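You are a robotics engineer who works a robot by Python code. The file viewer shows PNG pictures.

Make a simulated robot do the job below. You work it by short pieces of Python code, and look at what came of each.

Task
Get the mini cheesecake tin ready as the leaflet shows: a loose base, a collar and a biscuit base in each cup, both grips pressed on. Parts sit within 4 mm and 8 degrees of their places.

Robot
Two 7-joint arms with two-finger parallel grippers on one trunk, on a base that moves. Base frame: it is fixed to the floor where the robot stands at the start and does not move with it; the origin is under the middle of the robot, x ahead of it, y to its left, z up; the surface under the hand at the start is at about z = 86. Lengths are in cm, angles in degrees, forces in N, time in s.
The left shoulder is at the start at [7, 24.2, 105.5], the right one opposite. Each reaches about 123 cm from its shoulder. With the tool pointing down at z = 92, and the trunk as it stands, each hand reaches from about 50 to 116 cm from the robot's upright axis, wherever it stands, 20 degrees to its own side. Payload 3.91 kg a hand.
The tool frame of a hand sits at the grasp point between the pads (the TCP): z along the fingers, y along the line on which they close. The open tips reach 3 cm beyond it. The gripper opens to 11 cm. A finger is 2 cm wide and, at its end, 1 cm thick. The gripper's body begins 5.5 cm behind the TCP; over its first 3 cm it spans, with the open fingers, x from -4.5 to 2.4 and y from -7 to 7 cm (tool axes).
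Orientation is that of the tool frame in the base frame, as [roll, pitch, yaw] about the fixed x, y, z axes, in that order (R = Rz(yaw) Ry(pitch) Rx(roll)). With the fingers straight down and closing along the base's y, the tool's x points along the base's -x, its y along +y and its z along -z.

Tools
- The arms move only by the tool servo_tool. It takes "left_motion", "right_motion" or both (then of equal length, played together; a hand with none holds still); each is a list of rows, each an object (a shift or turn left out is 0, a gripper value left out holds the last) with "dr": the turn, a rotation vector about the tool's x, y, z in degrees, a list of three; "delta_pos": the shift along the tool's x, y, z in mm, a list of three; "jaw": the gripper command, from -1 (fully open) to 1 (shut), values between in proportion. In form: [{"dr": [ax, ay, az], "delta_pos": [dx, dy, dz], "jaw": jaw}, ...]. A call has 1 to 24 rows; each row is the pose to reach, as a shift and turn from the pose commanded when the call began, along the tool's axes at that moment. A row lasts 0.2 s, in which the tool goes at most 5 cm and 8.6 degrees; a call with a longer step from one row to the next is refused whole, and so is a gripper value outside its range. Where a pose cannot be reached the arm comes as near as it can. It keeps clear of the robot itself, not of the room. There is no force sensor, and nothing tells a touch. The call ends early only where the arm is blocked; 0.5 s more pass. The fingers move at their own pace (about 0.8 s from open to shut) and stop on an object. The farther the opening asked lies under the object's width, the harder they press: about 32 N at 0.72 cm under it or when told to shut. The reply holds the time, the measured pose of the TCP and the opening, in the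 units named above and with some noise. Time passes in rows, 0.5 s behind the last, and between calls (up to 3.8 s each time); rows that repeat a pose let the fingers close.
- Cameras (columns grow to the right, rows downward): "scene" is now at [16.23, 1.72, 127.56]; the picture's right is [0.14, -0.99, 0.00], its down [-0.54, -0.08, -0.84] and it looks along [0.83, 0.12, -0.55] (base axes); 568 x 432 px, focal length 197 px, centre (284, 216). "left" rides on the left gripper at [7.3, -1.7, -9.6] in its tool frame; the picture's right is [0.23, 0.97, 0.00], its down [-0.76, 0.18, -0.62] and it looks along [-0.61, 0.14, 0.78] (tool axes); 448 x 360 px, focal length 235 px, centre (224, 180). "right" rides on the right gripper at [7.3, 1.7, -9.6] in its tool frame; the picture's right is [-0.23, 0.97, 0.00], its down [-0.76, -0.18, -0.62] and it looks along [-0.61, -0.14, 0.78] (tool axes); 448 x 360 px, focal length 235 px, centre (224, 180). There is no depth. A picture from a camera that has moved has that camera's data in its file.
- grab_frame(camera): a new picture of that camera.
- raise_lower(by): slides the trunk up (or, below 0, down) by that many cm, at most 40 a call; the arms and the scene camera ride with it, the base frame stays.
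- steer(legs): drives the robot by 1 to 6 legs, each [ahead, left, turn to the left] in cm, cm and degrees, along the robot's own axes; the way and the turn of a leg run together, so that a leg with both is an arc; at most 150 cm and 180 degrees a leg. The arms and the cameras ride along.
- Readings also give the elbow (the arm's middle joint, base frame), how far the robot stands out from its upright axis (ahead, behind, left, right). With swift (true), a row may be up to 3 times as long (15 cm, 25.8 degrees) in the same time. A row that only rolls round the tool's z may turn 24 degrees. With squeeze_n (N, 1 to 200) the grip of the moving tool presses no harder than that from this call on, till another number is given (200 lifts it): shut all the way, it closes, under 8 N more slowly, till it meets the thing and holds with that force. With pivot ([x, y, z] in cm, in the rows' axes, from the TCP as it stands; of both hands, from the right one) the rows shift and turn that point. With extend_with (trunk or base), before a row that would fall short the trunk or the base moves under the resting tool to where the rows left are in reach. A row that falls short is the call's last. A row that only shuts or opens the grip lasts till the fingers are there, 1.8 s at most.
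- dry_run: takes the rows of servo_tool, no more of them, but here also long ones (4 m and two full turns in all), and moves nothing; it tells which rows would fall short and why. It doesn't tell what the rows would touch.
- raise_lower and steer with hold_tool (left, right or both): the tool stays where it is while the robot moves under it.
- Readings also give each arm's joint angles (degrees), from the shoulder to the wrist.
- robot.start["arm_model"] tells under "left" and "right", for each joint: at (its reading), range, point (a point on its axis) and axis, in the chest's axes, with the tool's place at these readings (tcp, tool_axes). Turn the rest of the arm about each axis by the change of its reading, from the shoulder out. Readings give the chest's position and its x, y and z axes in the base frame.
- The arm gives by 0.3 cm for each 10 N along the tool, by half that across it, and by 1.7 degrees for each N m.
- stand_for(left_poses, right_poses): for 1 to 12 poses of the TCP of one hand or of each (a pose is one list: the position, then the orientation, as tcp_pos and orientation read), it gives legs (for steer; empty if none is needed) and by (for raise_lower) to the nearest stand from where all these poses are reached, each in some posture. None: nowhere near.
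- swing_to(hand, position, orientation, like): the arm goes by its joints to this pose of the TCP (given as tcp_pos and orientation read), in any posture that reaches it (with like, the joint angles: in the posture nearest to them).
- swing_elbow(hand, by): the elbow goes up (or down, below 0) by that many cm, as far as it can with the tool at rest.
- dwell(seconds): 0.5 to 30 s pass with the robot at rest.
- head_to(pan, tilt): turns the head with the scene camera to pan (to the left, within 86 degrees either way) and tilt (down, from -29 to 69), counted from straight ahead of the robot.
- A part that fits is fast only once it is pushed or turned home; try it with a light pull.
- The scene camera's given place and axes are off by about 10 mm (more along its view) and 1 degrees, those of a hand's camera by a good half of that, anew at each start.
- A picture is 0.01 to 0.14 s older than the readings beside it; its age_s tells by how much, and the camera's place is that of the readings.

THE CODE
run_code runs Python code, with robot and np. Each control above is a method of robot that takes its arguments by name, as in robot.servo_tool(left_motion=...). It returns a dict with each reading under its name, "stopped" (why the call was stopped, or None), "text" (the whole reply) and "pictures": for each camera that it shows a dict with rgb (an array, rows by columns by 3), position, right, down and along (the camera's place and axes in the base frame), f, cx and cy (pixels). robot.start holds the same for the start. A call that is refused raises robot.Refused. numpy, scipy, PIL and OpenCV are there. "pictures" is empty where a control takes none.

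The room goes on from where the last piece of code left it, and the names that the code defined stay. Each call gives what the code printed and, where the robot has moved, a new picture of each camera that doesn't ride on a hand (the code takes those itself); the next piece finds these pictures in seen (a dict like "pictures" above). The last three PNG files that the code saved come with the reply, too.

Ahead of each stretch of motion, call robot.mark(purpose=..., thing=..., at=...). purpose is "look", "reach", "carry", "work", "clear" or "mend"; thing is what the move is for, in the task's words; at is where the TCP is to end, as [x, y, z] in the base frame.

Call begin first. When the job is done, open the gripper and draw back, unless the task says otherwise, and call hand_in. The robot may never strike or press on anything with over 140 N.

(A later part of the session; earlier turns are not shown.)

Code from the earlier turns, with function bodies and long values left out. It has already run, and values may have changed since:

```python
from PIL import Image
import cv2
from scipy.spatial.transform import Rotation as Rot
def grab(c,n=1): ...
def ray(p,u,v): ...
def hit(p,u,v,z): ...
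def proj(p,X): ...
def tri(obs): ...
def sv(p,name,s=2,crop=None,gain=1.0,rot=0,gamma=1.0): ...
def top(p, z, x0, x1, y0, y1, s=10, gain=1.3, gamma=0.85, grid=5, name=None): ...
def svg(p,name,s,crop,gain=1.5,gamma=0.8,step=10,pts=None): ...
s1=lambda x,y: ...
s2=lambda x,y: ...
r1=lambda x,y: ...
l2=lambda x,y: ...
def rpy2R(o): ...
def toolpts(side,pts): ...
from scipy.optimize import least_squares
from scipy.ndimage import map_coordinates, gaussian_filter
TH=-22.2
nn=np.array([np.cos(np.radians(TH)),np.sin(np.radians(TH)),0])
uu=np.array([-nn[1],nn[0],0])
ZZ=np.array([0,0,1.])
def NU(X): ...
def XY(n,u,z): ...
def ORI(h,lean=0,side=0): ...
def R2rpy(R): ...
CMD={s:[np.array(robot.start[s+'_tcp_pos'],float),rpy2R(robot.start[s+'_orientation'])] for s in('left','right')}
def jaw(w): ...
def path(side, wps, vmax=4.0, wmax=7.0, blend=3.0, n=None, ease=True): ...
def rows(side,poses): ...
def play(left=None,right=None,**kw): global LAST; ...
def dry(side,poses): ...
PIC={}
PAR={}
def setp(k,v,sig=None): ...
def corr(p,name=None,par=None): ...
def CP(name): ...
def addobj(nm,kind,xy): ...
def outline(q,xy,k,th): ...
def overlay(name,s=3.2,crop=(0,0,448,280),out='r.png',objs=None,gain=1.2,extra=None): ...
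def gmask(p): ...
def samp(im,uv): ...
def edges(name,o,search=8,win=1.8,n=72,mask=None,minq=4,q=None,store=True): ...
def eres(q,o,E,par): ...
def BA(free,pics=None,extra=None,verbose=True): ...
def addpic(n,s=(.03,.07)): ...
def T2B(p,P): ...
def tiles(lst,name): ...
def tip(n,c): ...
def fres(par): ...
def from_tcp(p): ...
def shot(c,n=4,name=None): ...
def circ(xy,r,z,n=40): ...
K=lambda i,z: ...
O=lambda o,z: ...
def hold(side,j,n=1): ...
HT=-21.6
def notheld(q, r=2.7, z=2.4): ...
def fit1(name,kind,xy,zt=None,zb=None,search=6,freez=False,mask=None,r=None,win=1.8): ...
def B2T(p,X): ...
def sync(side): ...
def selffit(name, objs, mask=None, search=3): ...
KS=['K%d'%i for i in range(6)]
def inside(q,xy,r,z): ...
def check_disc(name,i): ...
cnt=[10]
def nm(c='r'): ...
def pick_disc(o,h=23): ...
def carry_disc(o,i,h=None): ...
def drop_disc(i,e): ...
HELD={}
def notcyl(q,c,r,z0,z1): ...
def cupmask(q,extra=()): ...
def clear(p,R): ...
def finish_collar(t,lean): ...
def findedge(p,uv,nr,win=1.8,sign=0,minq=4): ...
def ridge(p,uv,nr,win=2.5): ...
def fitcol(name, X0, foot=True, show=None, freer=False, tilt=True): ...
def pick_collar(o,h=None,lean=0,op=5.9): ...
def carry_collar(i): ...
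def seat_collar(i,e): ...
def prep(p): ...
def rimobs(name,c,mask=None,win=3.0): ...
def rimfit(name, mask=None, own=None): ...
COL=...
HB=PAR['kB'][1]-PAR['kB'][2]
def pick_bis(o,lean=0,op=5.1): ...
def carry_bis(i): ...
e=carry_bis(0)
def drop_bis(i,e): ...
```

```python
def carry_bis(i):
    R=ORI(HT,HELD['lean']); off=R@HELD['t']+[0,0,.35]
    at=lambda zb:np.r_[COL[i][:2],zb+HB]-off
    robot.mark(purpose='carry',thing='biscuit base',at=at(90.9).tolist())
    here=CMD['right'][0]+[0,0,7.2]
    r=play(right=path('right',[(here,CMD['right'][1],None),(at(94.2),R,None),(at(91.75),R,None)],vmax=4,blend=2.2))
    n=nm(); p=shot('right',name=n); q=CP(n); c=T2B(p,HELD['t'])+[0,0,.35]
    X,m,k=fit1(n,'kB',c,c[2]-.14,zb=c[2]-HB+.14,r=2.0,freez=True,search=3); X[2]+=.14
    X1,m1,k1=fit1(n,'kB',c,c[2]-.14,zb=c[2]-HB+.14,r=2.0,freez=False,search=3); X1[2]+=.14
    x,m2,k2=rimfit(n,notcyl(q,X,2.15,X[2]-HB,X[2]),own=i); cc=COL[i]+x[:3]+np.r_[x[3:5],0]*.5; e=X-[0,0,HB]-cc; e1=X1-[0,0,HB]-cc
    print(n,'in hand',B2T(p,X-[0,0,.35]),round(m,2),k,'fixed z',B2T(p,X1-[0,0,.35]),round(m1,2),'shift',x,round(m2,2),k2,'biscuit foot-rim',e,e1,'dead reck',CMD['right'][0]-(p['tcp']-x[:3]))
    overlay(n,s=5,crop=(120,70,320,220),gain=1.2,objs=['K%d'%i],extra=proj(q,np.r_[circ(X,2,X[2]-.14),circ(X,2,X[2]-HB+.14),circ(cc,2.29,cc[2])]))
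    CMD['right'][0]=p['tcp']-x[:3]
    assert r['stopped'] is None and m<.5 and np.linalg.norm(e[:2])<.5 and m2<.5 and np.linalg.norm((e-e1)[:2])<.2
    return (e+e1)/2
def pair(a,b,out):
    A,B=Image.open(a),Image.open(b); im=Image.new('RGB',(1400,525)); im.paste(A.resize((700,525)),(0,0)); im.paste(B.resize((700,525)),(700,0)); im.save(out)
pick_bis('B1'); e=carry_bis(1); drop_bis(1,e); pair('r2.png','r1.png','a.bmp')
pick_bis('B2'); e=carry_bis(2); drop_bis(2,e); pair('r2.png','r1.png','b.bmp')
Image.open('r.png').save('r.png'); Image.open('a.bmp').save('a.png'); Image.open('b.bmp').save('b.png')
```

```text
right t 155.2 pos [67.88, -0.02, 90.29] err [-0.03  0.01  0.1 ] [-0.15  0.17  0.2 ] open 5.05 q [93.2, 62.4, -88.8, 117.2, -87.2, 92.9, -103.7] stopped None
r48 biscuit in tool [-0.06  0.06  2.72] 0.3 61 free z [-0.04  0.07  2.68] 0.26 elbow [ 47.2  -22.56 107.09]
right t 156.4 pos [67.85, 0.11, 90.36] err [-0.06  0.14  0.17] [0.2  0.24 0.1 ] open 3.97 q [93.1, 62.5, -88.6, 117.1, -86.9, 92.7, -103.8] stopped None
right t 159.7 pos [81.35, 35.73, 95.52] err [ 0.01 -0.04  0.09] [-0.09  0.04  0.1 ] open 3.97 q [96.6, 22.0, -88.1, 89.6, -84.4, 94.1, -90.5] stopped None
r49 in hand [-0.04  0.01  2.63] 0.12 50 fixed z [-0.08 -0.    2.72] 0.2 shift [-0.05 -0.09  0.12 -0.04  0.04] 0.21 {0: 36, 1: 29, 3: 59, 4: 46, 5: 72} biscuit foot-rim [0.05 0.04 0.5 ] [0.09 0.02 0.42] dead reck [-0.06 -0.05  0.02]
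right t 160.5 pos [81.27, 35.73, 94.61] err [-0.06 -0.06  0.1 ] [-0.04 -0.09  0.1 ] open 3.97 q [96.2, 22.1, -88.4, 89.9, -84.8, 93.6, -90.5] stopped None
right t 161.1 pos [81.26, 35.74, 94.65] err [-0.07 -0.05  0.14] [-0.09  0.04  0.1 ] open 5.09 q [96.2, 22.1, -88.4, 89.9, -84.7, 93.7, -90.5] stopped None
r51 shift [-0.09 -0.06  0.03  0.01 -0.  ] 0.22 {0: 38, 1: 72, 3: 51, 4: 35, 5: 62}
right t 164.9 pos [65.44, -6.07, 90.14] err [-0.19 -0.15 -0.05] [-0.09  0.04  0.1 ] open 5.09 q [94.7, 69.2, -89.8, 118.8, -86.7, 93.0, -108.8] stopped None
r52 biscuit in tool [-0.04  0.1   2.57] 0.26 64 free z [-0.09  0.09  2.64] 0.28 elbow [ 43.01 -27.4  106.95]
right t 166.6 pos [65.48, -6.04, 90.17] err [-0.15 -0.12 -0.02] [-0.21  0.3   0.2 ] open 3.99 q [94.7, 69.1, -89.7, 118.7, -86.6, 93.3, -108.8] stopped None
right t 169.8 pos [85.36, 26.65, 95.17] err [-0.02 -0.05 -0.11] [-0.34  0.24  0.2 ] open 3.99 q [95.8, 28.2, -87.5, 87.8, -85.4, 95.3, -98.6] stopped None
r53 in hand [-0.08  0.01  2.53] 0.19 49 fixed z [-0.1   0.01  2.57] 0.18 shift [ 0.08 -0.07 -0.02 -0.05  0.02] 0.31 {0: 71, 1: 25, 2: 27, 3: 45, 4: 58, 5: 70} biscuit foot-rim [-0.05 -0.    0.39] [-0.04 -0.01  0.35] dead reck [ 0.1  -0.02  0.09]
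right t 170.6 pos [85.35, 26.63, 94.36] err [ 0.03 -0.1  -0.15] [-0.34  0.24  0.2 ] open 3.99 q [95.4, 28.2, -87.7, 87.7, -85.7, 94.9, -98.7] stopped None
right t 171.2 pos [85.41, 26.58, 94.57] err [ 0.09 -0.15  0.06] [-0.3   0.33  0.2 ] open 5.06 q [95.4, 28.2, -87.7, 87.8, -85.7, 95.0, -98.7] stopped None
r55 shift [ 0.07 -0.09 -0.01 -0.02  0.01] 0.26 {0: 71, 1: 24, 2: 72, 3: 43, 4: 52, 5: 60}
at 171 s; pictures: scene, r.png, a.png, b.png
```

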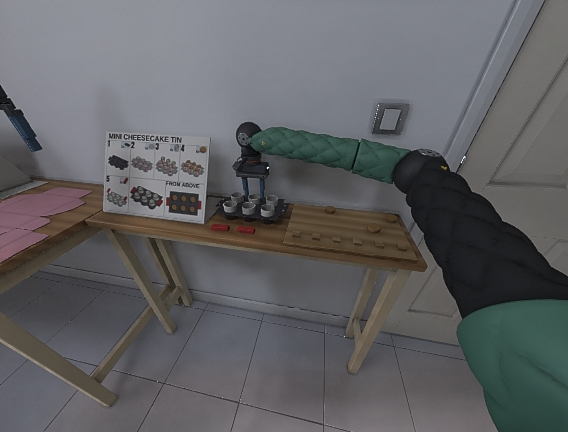

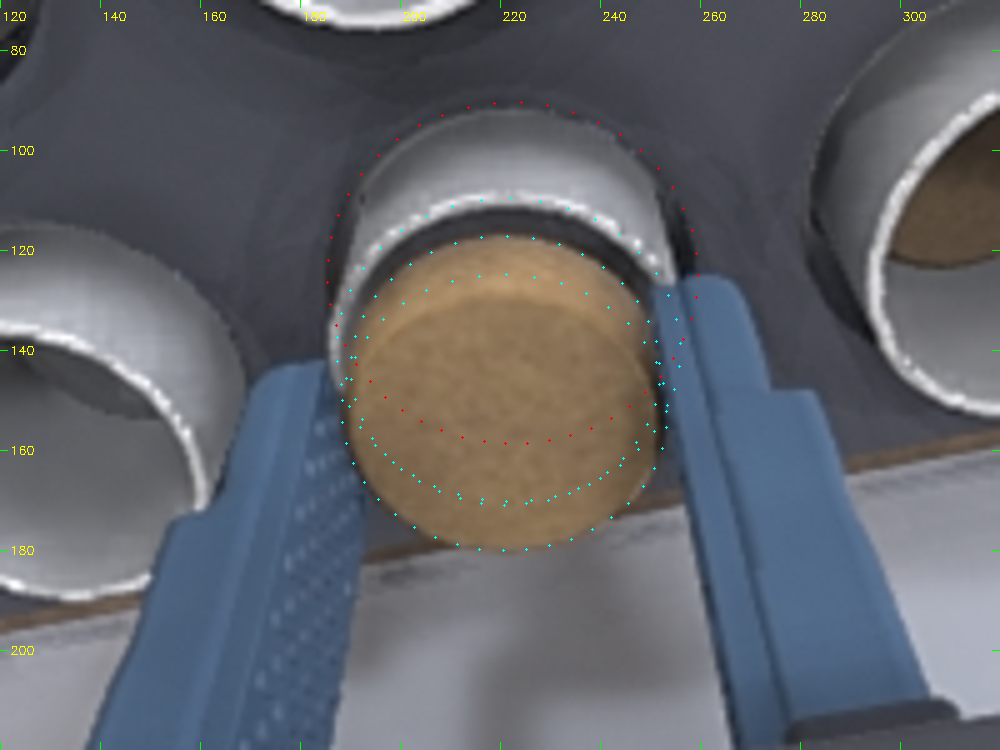

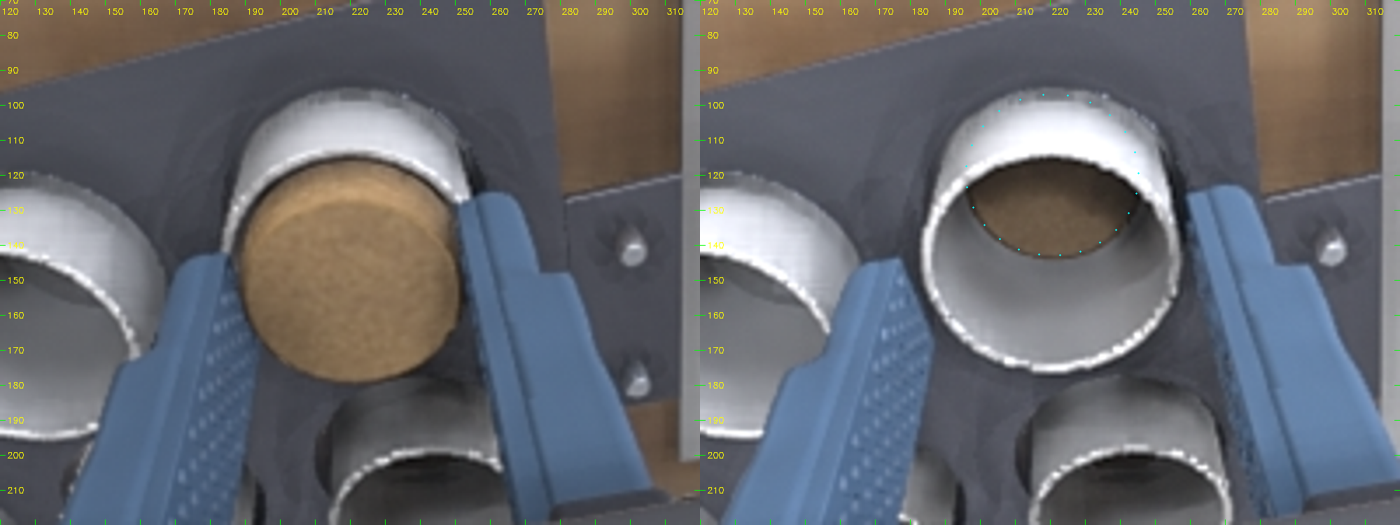

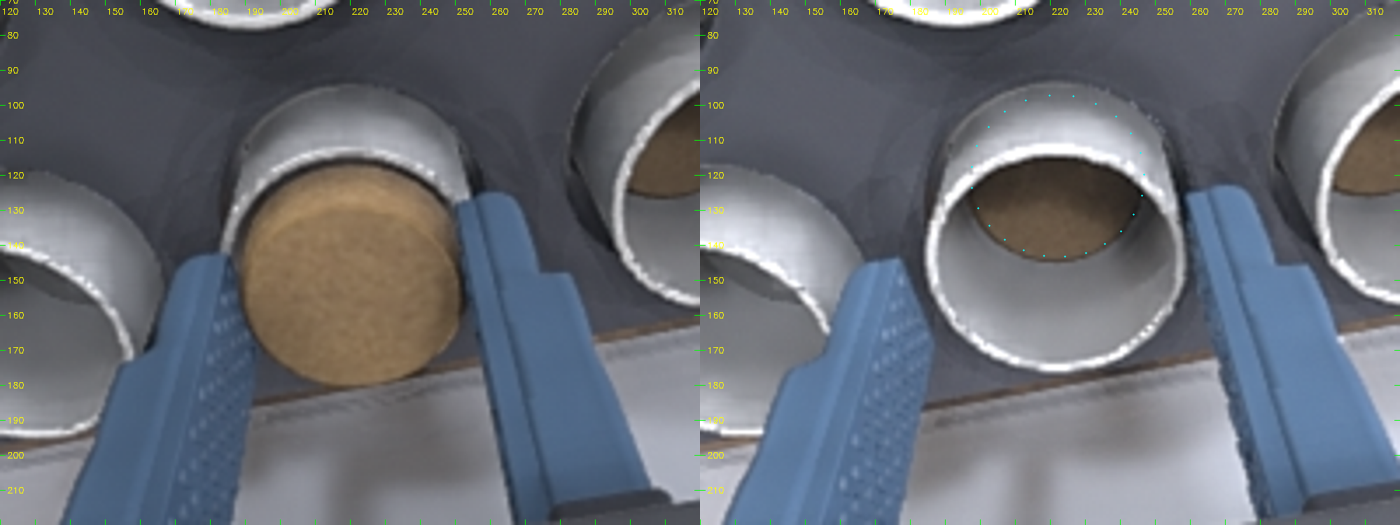

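```python
for o,l in(('B4',13),('B5',7)):
    R=ORI(HT,l); print(o,clear(O(o,87.57)-R@[0,0,2.62],R))
pick_bis('B4',13); e=carry_bis(4); drop_bis(4,e); pair('r2.png','r1.png','a.bmp')
pick_bis('B5',7); e=carry_bis(5); drop_bis(5,e); pair('r2.png','r1.png','b.bmp')
Image.open('r0.png').save('r0.png'); Image.open('a.bmp').save('a.png'); Image.open('b.bmp').save('b.png')
```

```text
B4 {'wall': np.float64(1.51), 'leaf': np.float64(37.63)}
B5 {'wall': np.float64(2.16), 'leaf': np.float64(59.6)}
right t 174.1 pos [76.68, -1.52, 90.12] err [ 0.09 -0.01 -0.  ] [ 0.18 -0.07 -0.46] open 5.06 q [94.1, 59.1, -90.6, 110.8, -99.7, 87.9, -106.2] stopped None
r56 biscuit in tool [-0.27  0.05  2.68] 0.39 60 free z [-0.23  0.08  2.58] 0.31 elbow [ 49.05 -19.81 107.35]
right t 175.8 pos [76.72, -1.55, 90.11] err [ 0.13 -0.04 -0.01] [-0.02  0.22  0.18] open 3.95 q [94.1, 59.1, -90.6, 110.7, -99.7, 88.0, -106.8] stopped None
right t 178.5 pos [82.16, 20.48, 95.23] err [ 0.03  0.01 -0.03] [-0.11  0.26  0.16] open 3.95 q [97.3, 36.4, -89.6, 100.6, -96.6, 92.4, -94.7] stopped None
r57 in hand [-0.    0.02  2.3 ] 0.22 49 fixed z [-0.16  0.01  2.66] 0.15 shift [ 0.07 -0.09 -0.03 -0.02  0.05] 0.25 {0: 32, 2: 72, 3: 29, 4: 28, 5: 43} biscuit foot-rim [-0.36  0.22  0.76] [-0.14  0.12  0.44] dead reck [ 0.04 -0.1  -0.01]
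Traceback (most recent call last):
  File "code42", line 4, in <module>
    pick_bis('B4',13); e=carry_bis(4); drop_bis(4,e); pair('r2.png','r1.png','a.bmp')
                         ~~~~~~~~~^^^
  File "code41", line 15, in carry_bis
    assert r['stopped'] is None and m<.5 and np.linalg.norm(e[:2])<.5 and m2<.5 and np.linalg.norm((e-e1)[:2])<.2
           ^^^^^^^^^^^^^^^^^^^^^^^^^^^^^^^^^^^^^^^^^^^^^^^^^^^^^^^^^^^^^^^^^^^^^^^^^^^^^^^^^^^^^^^^^^^^^^^^^^^^^^
AssertionError
at 178 s; pictures: scene, r0.png, r.png
```

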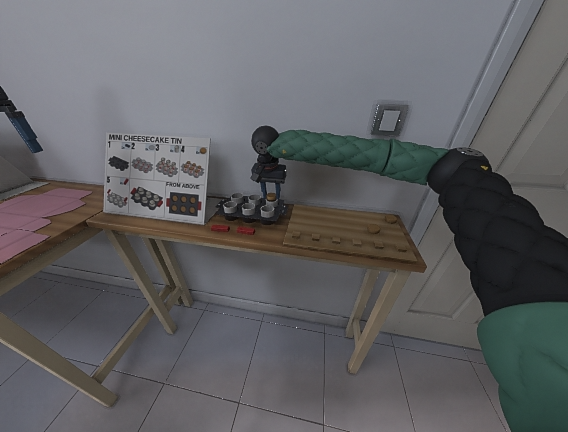

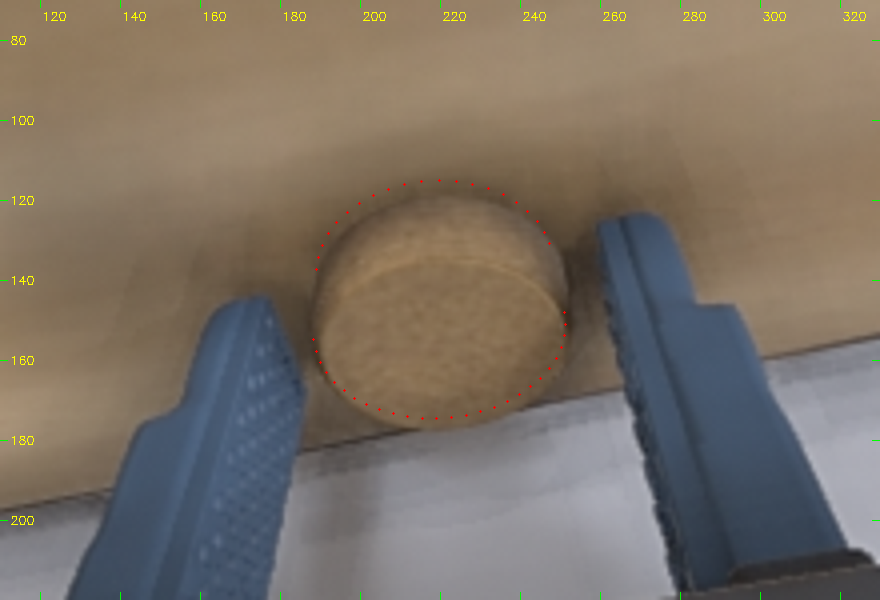

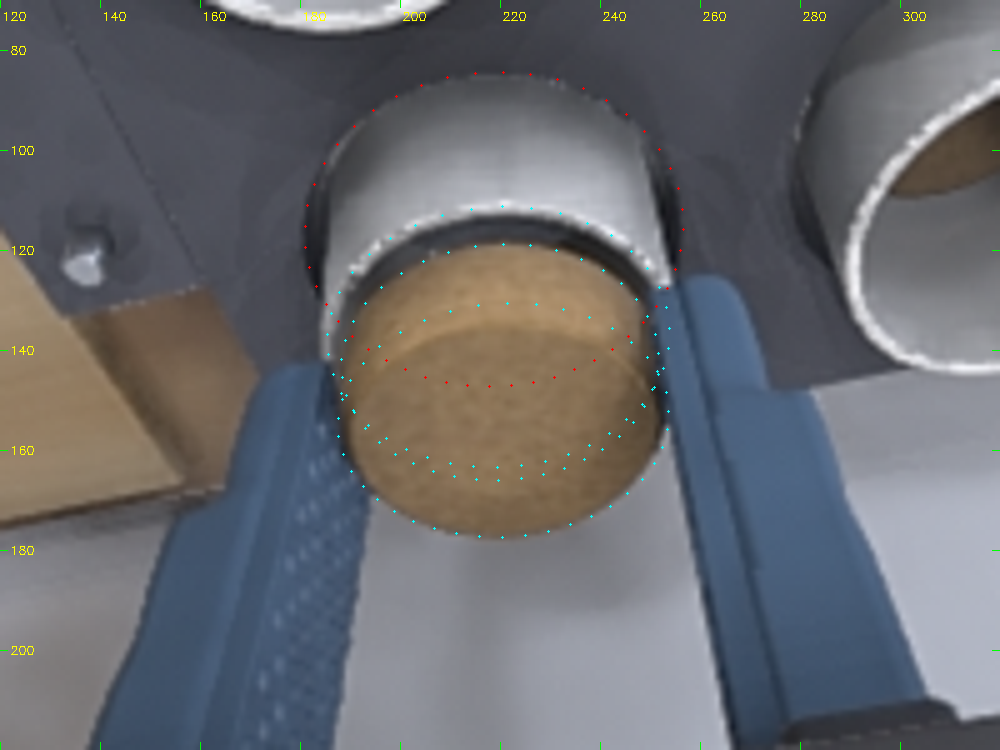

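```python
p=PIC['r57']; q=CP('r57'); c=T2B(p,HELD['t'])+[0,0,.35]
x,m2,k2=rimfit('r57',notcyl(q,c,2.15,c[2]-HB,c[2]),own=4); cc=COL[4]+x[:3]
for dz in(-.1,0,.1):
    a,b=hit(q,221.3,135.3,c[2]+dz),hit(q,220,177.3,c[2]+dz); l,r_=hit(q,189.6,153,c[2]+dz-.3),hit(q,251.2,152,c[2]+dz-.3)
    print(dz,'top dia',np.linalg.norm(a-b),'centre-rim',NU((a+b)/2-cc),'width',np.linalg.norm(l-r_),NU((l+r_)/2-cc))
print('fixed',NU([-.14,.12,0]))
p=PIC['r53']; q=CP('r53'); c=T2B(p,[-.09,0,2.57])+[0,0,.35]
a,b=hit(q,221.3,129.2,c[2]),hit(q,221,179.8,c[2]); print('r53 top dia',np.linalg.norm(a-b),B2T(p,(a+b)/2))
```

```text
-0.1 top dia 3.7599701245156556 centre-rim [-0.   -0.02  1.65] width 3.8864118423747636 [-0.21  0.05  1.35]
0 top dia 3.723451718183981 centre-rim [-0.11 -0.    1.75] width 3.849734070753465 [-0.31  0.06  1.45]
0.1 top dia 3.6869333118523153 centre-rim [-0.21  0.02  1.85] width 3.8130562991321693 [-0.41  0.08  1.55]
fixed [-0.17  0.06  0.  ]
r53 top dia 3.6716737318810635 [-0.13  0.01  2.22]
at 178 s; pictures: none, as the robot has not moved
```

```python
drop_bis(4,XY(-.11,.03,0)); pair('r2.png','r1.png','a.bmp')
def carry_bis(i):
    R=ORI(HT,HELD['lean']); off=R@HELD['t']+[0,0,.35]
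    at=lambda zb:np.r_[COL[i][:2],zb+HB]-off
    robot.mark(purpose='carry',thing='biscuit base',at=at(90.9).tolist())
    here=CMD['right'][0]+[0,0,7.2]
    r=play(right=path('right',[(here,CMD['right'][1],None),(at(94.2),R,None),(at(91.75),R,None)],vmax=4,blend=2.2))
    n=nm(); p=shot('right',name=n); q=CP(n); c=T2B(p,HELD['t'])+[0,0,.35]
    X,m,k=fit1(n,'kB',c,c[2]-.1,zb=c[2]-HB+.1,r=1.97,freez=False,search=3); X[2]+=.1
    x,m2,k2=rimfit(n,notcyl(q,X,2.15,X[2]-HB,X[2]),own=i); cc=COL[i]+x[:3]+np.r_[x[3:5],0]*.5; e=X-[0,0,HB]-cc
    print(n,'in hand',B2T(p,X-[0,0,.35]),round(m,2),k,'shift',x,round(m2,2),k2,'biscuit foot-rim',e,'dead reck',CMD['right'][0]-(p['tcp']-x[:3]))
    overlay(n,s=5,crop=(120,70,320,220),gain=1.2,objs=['K%d'%i],extra=proj(q,np.r_[circ(X,1.97,X[2]-.1),circ(X,1.97,X[2]-HB+.1),circ(cc,2.29,cc[2])]))
    CMD['right'][0]=p['tcp']-x[:3]
    assert r['stopped'] is None and m<.5 and np.linalg.norm(e[:2])<.5 and m2<.5
    return e
pick_bis('B5',6); e=carry_bis(5)
Image.open('a.bmp').save('a.png')
```

```text
right t 179.5 pos [82.27, 20.38, 94.66] err [ 0.09 -0.12  0.01] [-0.02  0.22  0.18] open 3.95 q [96.8, 36.4, -89.7, 100.6, -97.0, 92.0, -94.8] stopped None
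right t 180.0 pos [82.18, 20.6, 94.62] err [ 0.    0.1  -0.03] [-0.07  0.35 -0.34] open 5.15 q [96.8, 36.4, -89.8, 100.5, -97.0, 92.2, -94.3] stopped None
r59 shift [-0.01  0.08  0.09 -0.03  0.07] 0.22 {0: 27, 2: 63, 3: 29, 4: 72, 5: 42}
right t 184.4 pos [67.13, -21.46, 90.33] err [ 0.01 -0.07  0.16] [-0.07 -0.19  0.  ] open 5.15 q [91.7, 79.2, -87.1, 112.3, -93.2, 90.3, -125.4] stopped None
r60 biscuit in tool [-0.03  0.05  2.78] 0.3 62 free z [0.01 0.06 2.73] 0.27 elbow [ 36.15 -33.73 106.19]
right t 186.0 pos [67.14, -21.45, 90.26] err [ 0.02 -0.06  0.09] [0.07 0.19 0.  ] open 3.99 q [91.7, 79.0, -87.1, 112.2, -92.9, 90.5, -125.4] stopped None
right t 190.4 pos [76.15, 22.78, 95.7] err [ 0.14 -0.08  0.23] [-0.02  0.22 -0.01] open 3.99 q [96.0, 36.9, -86.4, 105.8, -89.7, 95.4, -89.7] stopped None
r61 in hand [-0.02  0.02  2.78] 0.31 51 shift [ 0.13 -0.01  0.13 -0.03  0.02] 0.2 {0: 61, 1: 33, 2: 50, 3: 71, 4: 59, 5: 30} biscuit foot-rim [ 0.01 -0.05  0.54] dead reck [-0.01  0.06 -0.1 ]
at 190 s; pictures: scene, r0.png, r.png, a.png
```

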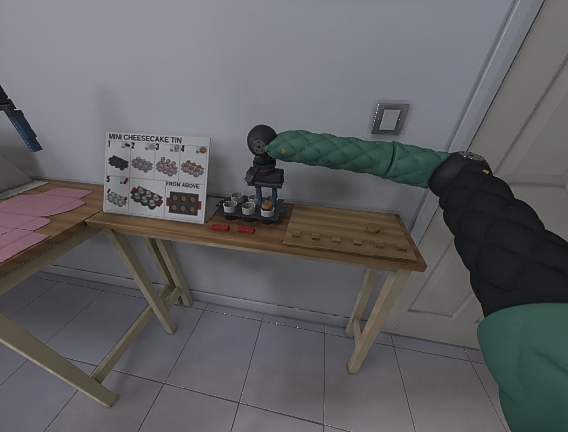

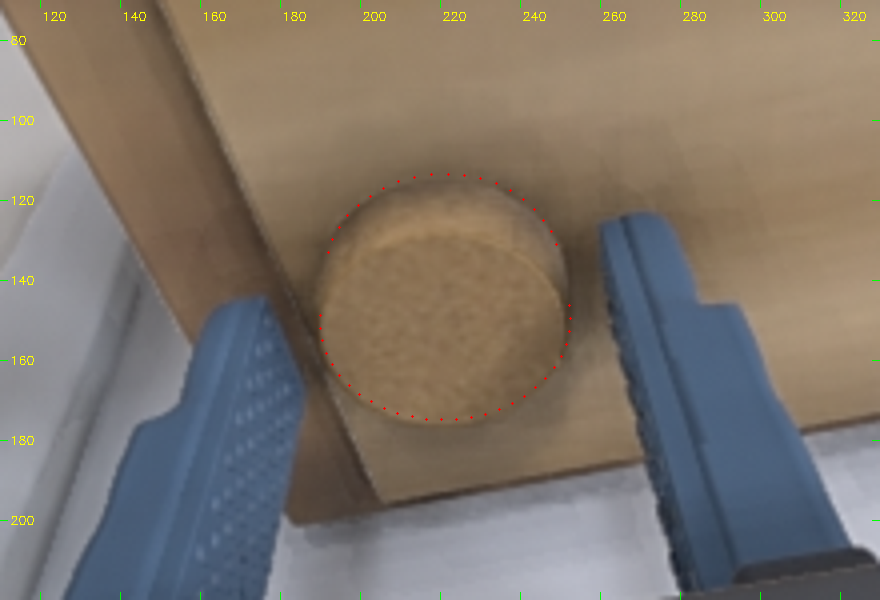

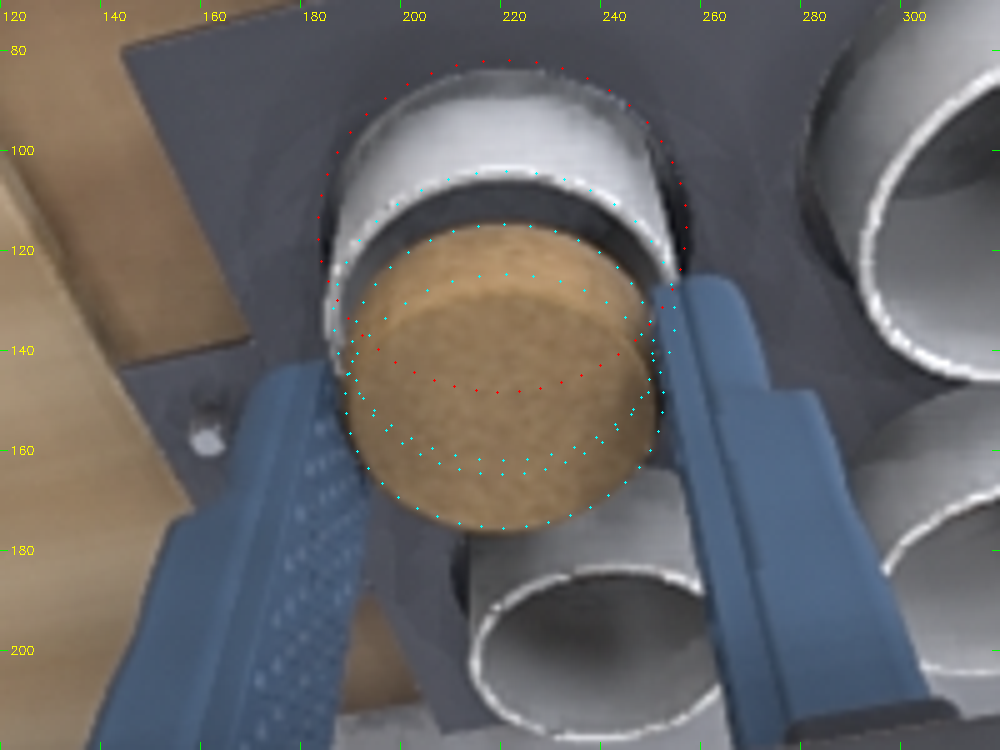

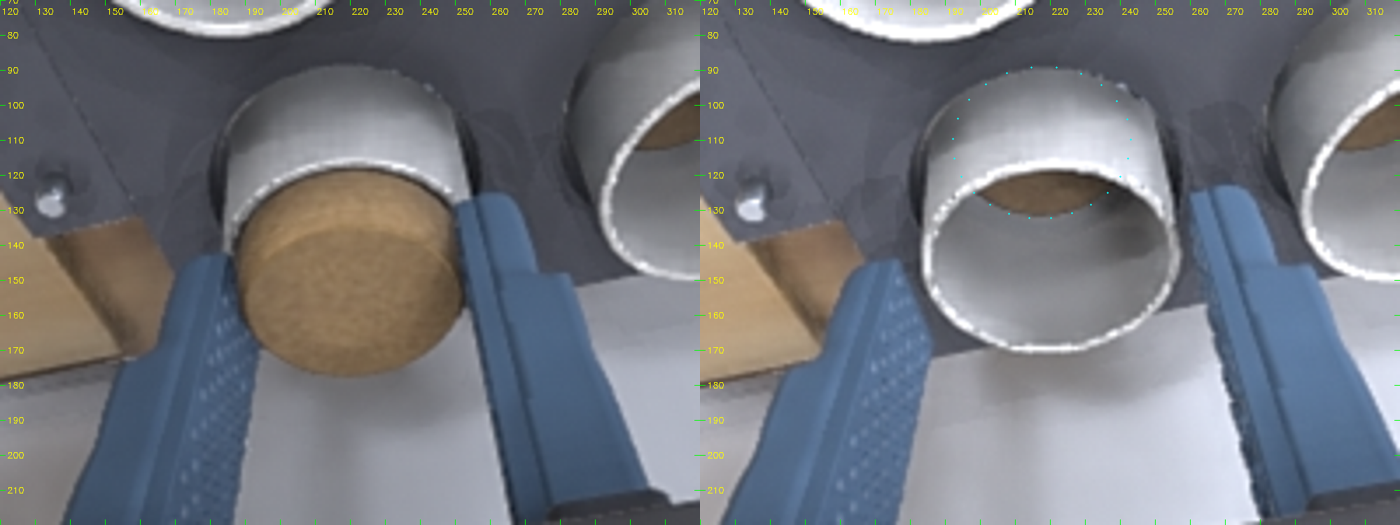

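```python
drop_bis(5,e); pair('r2.png','r1.png','a.bmp')
pick_bis('B3'); e=carry_bis(3); drop_bis(3,e); pair('r2.png','r1.png','b.bmp')
Image.open('a.bmp').save('a.png'); Image.open('b.bmp').save('b.png'); svg(PIC['r%d'%cnt[0]],'r.png',3,(0,0,448,280),gain=1.3,step=20); print(cnt)
```

```text
right t 191.4 pos [76.02, 22.78, 94.51] err [ 0.01 -0.06 -0.08] [-0.02  0.22 -0.01] open 3.99 q [95.4, 36.9, -86.7, 105.9, -90.3, 94.9, -89.5] stopped None
right t 192.0 pos [76.05, 22.86, 94.54] err [ 0.04  0.02 -0.05] [-0.11  0.26 -0.02] open 5.07 q [95.3, 36.9, -86.8, 105.8, -90.4, 95.0, -89.6] stopped None
r63 shift [-0.03  0.01 -0.    0.   -0.01] 0.21 {0: 45, 1: 27, 2: 30, 3: 72, 4: 50, 5: 72}
right t 195.9 pos [63.18, -11.9, 90.25] err [-0.11  0.02  0.06] [-0.24  0.2  -0.1 ] open 5.07 q [89.4, 75.5, -84.0, 119.6, -87.7, 94.7, -114.2] stopped None
r64 biscuit in tool [-0.02  0.03  2.68] 0.22 56 free z [-0.08  0.02  2.76] 0.2 elbow [ 39.16 -31.26 105.51]
right t 197.4 pos [63.22, -11.95, 90.28] err [-0.07 -0.03  0.09] [-0.26 -0.11 -0.  ] open 3.97 q [89.3, 75.5, -83.9, 119.6, -88.0, 94.7, -114.2] stopped None
right t 201.7 pos [79.14, 29.11, 95.57] err [ 0.05 -0.18  0.18] [ 0.04  0.09 -0.1 ] open 3.97 q [95.0, 29.4, -85.9, 96.7, -85.3, 95.6, -90.7] stopped None
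r65 in hand [0.06 0.   2.68] 0.26 52 shift [ 0.05 -0.05  0.09 -0.05  0.02] 0.17 {0: 38, 1: 72, 2: 43, 3: 29, 5: 65} biscuit foot-rim [-0.05 -0.11  0.53] dead reck [ 0.    0.13 -0.09]
right t 202.6 pos [79.14, 29.23, 94.45] err [ 0.   -0.04 -0.06] [ 0.04  0.09 -0.2 ] open 3.97 q [94.4, 29.2, -86.2, 96.8, -85.9, 95.1, -90.5] stopped None
right t 203.2 pos [79.12, 29.26, 94.44] err [-0.02 -0.01 -0.07] [-0.06  0.13 -0.1 ] open 5.07 q [94.4, 29.2, -86.2, 96.7, -85.9, 95.1, -90.5] stopped None
r67 shift [ 0.03 -0.12 -0.01 -0.03 -0.08] 0.18 {0: 24, 1: 64, 2: 39, 3: 64, 5: 55}
[67]
at 203 s; pictures: scene, a.png, b.png, r.png
```

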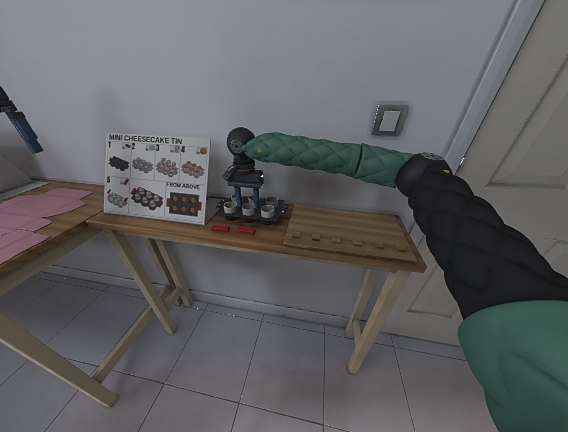

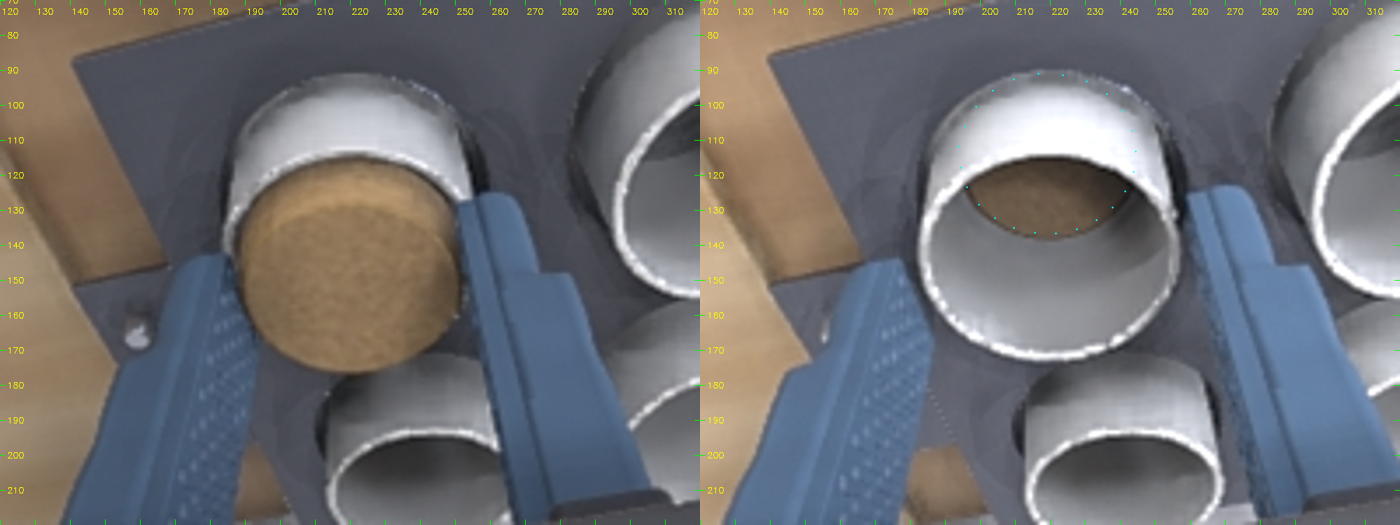

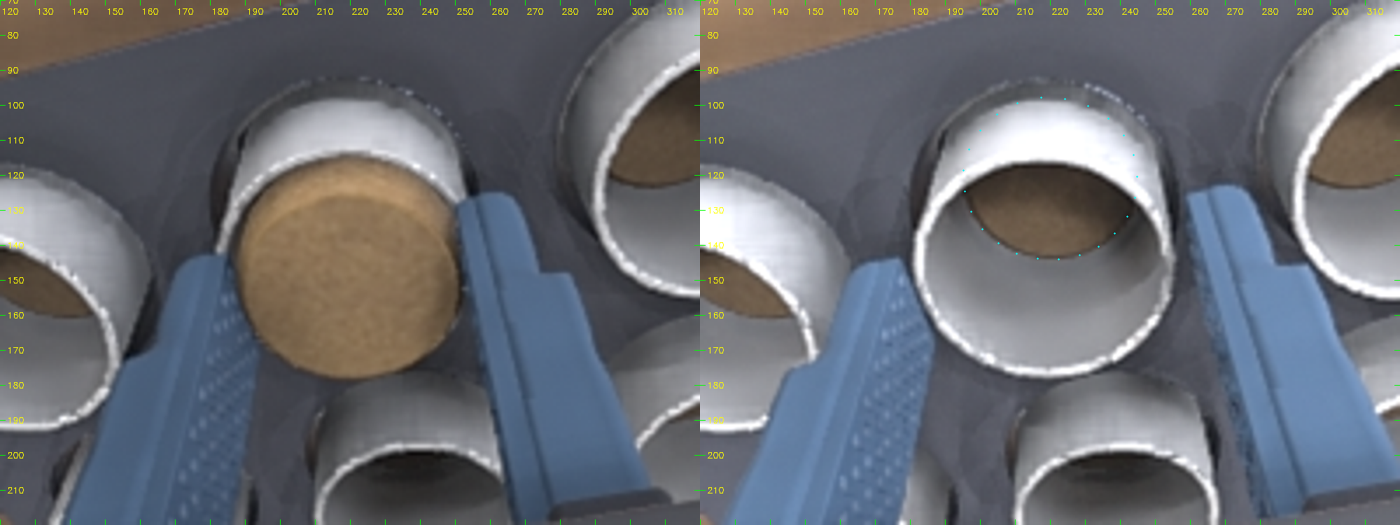

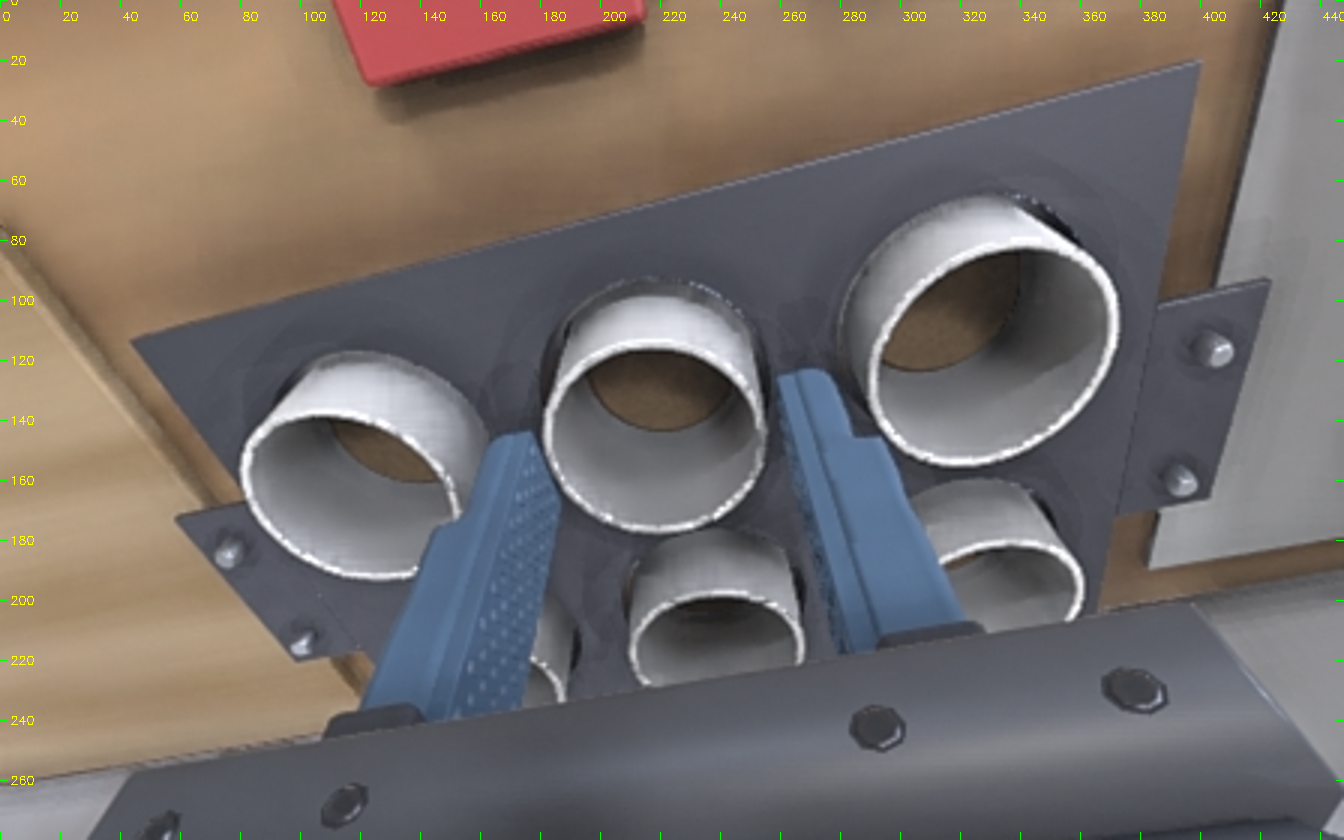

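```python
def QS(n,d):
    q=CP(n); q['position']=q['position']-d; return q
q7,q5,q19,q22,q13=CP('r7'),CP('r5'),CP('r19'),CP('r22'),CP('r13')
q33=QS('r33',selffit('r33',KS)[0]); q40=QS('r40',rimfit('r40')[0][:3]); q67=QS('r67',rimfit('r67')[0][:3]); q36=QS('r36',[0.01,0,.08])
print('LF',*[NU(v) if i==0 else v for i,v in enumerate(tri([(q7,983/3.2,102/3.2),(q5,966/3.2,58/3.2),(q19,1071/2.5,325/2.5),(q67,1221/3,352/3),(q36,985/2.5,216/2.5)]))])
print('LB',*[NU(v) if i==0 else v for i,v in enumerate(tri([(q7,986/3.2,343/3.2),(q5,972/3.2,271/3.2),(q19,1033/2.5,439/2.5),(q67,1185/3,483/3),(q33,1039/2.5,98/2.5)]))])
print('RF',*[NU(v) if i==0 else v for i,v in enumerate(tri([(q22,236/2.5,223/2.5),(q19,162/2.5,504/2.5),(q40,213/2.5,222/2.5),(q67,226/3,555/3),(CP('r2'),725/3.2,636/3.2)]))])
print('RB',*[NU(v) if i==0 else v for i,v in enumerate(tri([(q22,319/2.5,367/2.5),(q19,231/2.5,579/2.5),(q40,315/2.5,355/2.5),(q67,300/3,646/3),(CP('r2'),677/3.2,692/3.2)]))])
for nm_,o in dict(Lt_front_out=[(q19,1115/2.5,259/2.5),(q67,1271/3,280/3),(q36,1033/2.5,157/2.5)],Lt_back_out=[(q7,1038/3.2,375/3.2),(q5,1019/3.2,303/3.2),(q67,1209/3,497/3)],
   Lt_back_in=[(q7,912/3.2,397/3.2),(q5,911/3.2,330/3.2),(q67,1115/3,517/3)],Rt_front_out=[(q22,173/2.5,171/2.5),(q40,129/2.5,161/2.5),(q67,175/3,517/3)],Rt_back_out=[(q22,311/2.5,399/2.5),(q40,305/2.5,376/2.5),(q67,297/3,661/3)]).items():
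    X,res=tri(o); print(nm_,NU(X),res)
def topq(q,z,n0,n1,u0,u1,s=30,gain=1.3):
    ns=n1-(np.arange(int((n1-n0)*s))+.5)/s; us=u1-(np.arange(int((u1-u0)*s))+.5)/s
    N,U=np.meshgrid(ns,us,indexing='ij'); X=N[...,None]*nn+U[...,None]*uu+z*ZZ
    uv=proj(q,X).astype(np.float32); a=cv2.remap(np.asarray(q['rgb'],np.float32),uv[...,0]-.5,uv[...,1]-.5,cv2.INTER_CUBIC)
    a=np.clip(a*gain,0,255).astype(np.uint8).copy()
    for x in np.arange(np.ceil(n0),n1,1):
        r=int((n1-x)*s); a[r:r+1,::5]=(0,255,0); cv2.putText(a,'%g'%x,(2,r-2),0,.4,(255,255,0),1)
    for y in np.arange(np.ceil(u0),u1,1):
        c=int((u1-y)*s); a[::5,c:c+1]=(0,255,0); cv2.putText(a,'%g'%y,(c+2,12),0,.4,(255,255,0),1)
    return a
tiles([[topq(CP('l0'),87,50,58,51,71,33),topq(CP('r2'),87,50,58,51,71,33)],[topq(q13,87,50,58,51,71,33),topq(QS('r31',[.01,.02,0]),87,50,58,51,71,33)],[topq(CP('s3'),87,50,58,51,71,33),topq(QS('r51',[-.09,-.06,.03]),87,50,58,51,71,33)]],'r.png')
```

```text
LF [63.65 69.38 89.7 ] [array([ 0.5, -1.2]), array([0.3, 0.2]), array([-0.4,  0.3]), array([-0.4, -0.2]), array([-0.1,  0.4])]
LB [67.28 69.43 89.66] [array([ 0.7, -1.5]), array([ 0.1, -0.2]), array([-0.7,  0.7]), array([ 0., -0.]), array([-0.5,  0.8])]
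RF [63.85 44.52 89.74] [array([ 0.8, -0.7]), array([-0.2,  0.5]), array([0.3, 0.8]), array([-0.2,  0.6]), array([ 0.2, -0.7])]
RB [67.5  44.52 89.73] [array([ 0.2, -0.3]), array([-0.1,  0.8]), array([ 0.2, -0.2]), array([-0.1,  0.2]), array([ 0.1, -0.4])]
Lt_front_out [62.59 70.59 88.91] [array([0.8, 0.5]), array([-0.3, -0.1]), array([-0.4, -0.4])]
Lt_back_out [68.41 70.51 89.12] [array([ 0.7, -0.8]), array([-0.3,  0.2]), array([-0.3,  0.4])]
Lt_back_in [68.41 68.18 89.18] [array([0.5, 1. ]), array([-0.7, -0.3]), array([ 0.3, -0.5])]
Rt_front_out [62.72 43.36 89.01] [array([ 0.1, -0.5]), array([0.1, 1.2]), array([-0. , -0.3])]
Rt_back_out [68.73 43.36 89.  ] [array([-0.3, -0. ]), array([0.3, 0.1]), array([ 0.1, -0.1])]
at 203 s; pictures: r.png
```

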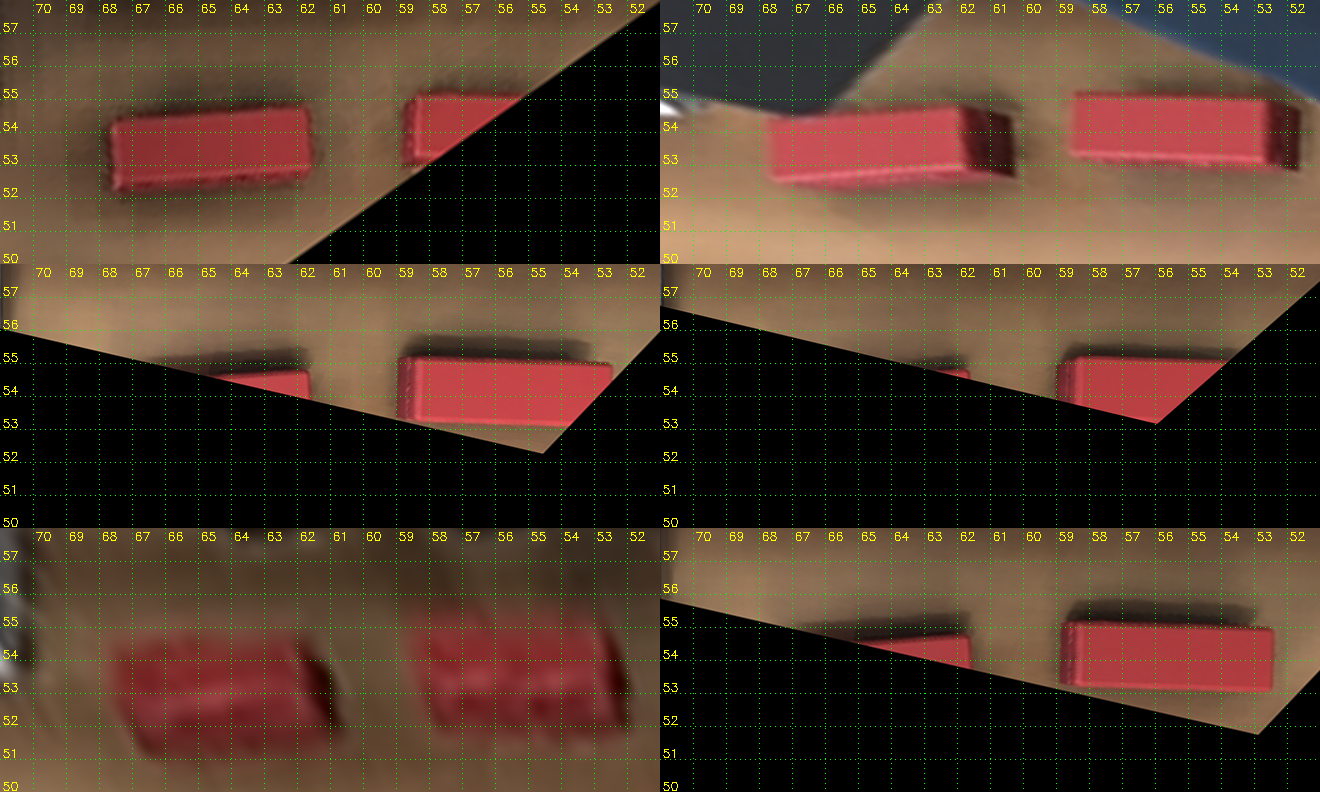

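```python
GT=87.19; GH=1.39
G1=XY(54.1,55.48,GT); a1=TH-1.7
G0=XY(53.6,64.65,GT); a0=TH+3.5
Rg=ORI(a1-90); g=G1+[0,0,3-0.9]
here,Rh=CMD['right']
ps=path('right',[(here+[0,0,2.4],Rh,None),(np.r_[g[:2],96.6],ORI(a1-84),jaw(3.4)),(g+[0,0,3.0],Rg,jaw(3.2)),(g,Rg,None)],vmax=3.5,wmax=7.5,blend=2)
print(len(ps)); dry('right',ps)
robot.mark(purpose='reach',thing='grip',at=g.tolist())
r=play(right=ps); n=nm(); p=shot('right',name=n); q=CP(n); print(n,NU(r['right_elbow']))
def boxpts(c,R,dims=(2.0,6.0,1.39),k=12):
    # c: centre of top face, R: axes (x across, y along, z up)
    w,l,h=dims; E=[]; t=np.linspace(-.5,.5,k)
    for z in(0,-h):
        for s in(-.5,.5): E+=[[s*w,a*l,z] for a in t]+[[a*w,s*l,z] for a in t[::3]]
    return c+np.array(E)@R.T
Rz=lambda a:Rot.from_euler('z',a,degrees=True).as_matrix()
svg(q,'r.png',3.2,(0,0,448,280),gain=1.2,step=20,pts=[(a,b,(0,255,255)) for a,b in proj(q,boxpts(G1,Rz(a1)))]);
```

```text
17
every row is in reach
right t 207.1 pos [71.02, 30.88, 89.39] err [-0.03 -0.05  0.1 ] [-0.14  0.17 -0.1 ] open 3.47 q [94.6, 31.1, -91.4, 107.9, -86.3, 89.7, 10.9] stopped None
r68 [ 57.56   4.94 108.99]
at 207 s; pictures: scene, r.png
```

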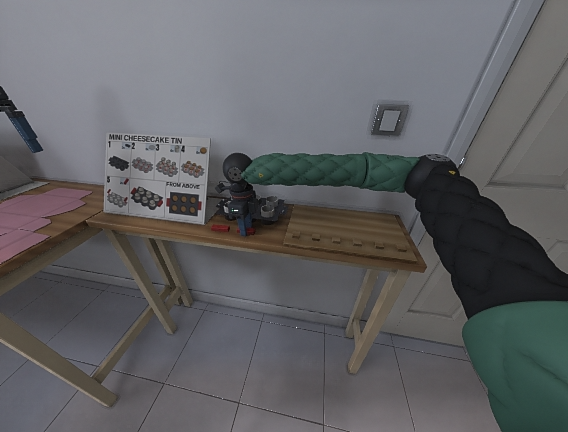

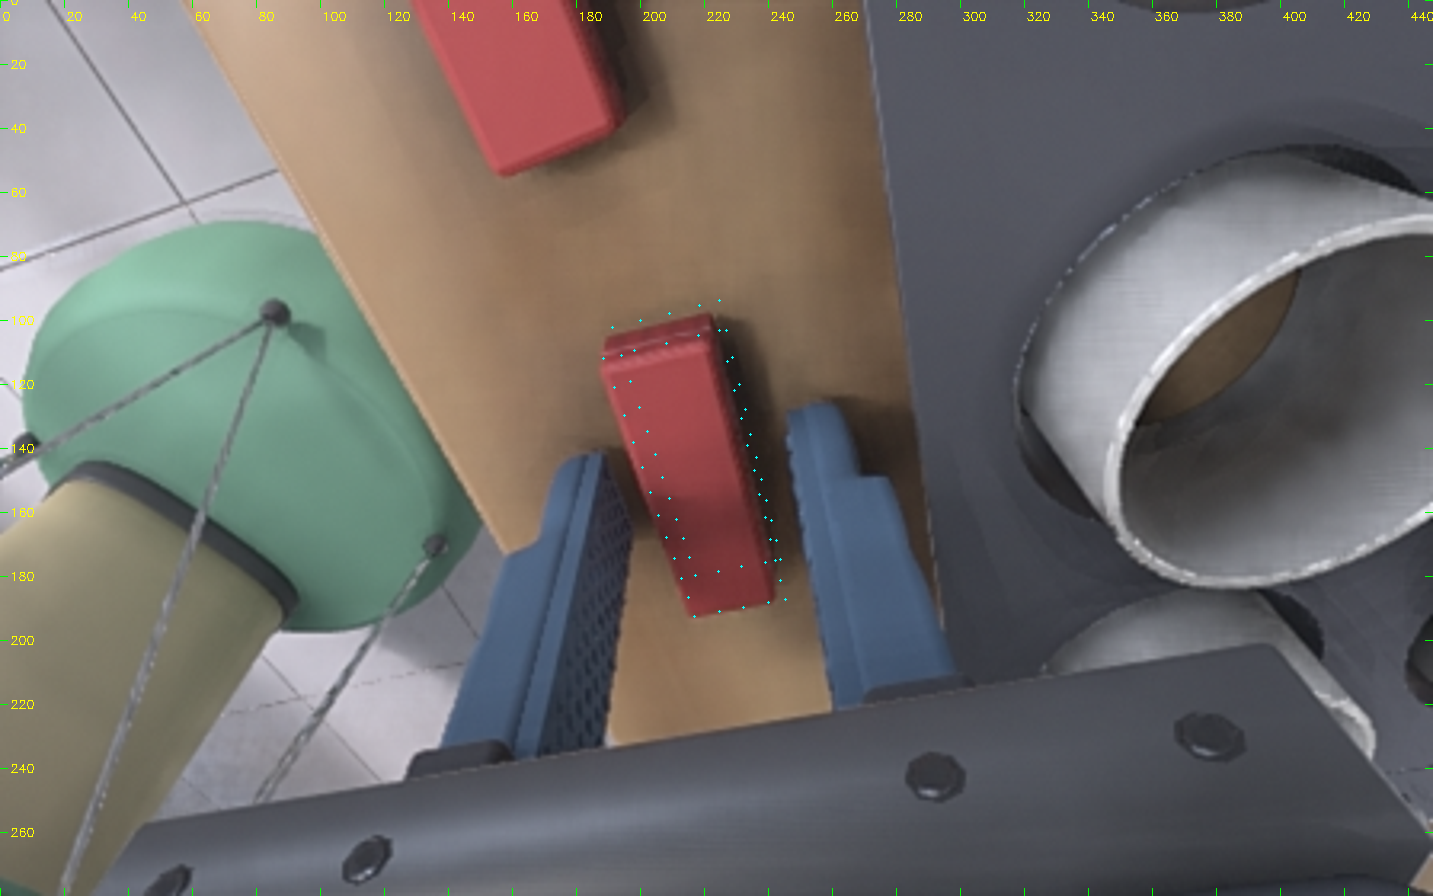

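```python
r=play(right=hold('right',1.0),squeeze_n=200)
n=nm(); p=shot('right',name=n); print(n)
from skimage import measure
```

```text
right t 207.7 pos [71.01, 30.89, 89.44] err [-0.04 -0.04  0.15] [-0.37  0.16 -0.3 ] open 1.94 q [94.6, 31.1, -91.3, 107.9, -86.2, 89.8, 10.9] stopped None
r69
Traceback (most recent call last):
  File "code48", line 4, in <module>
    from skimage import measure
ModuleNotFoundError: No module named 'skimage'
at 208 s; pictures: scene
```

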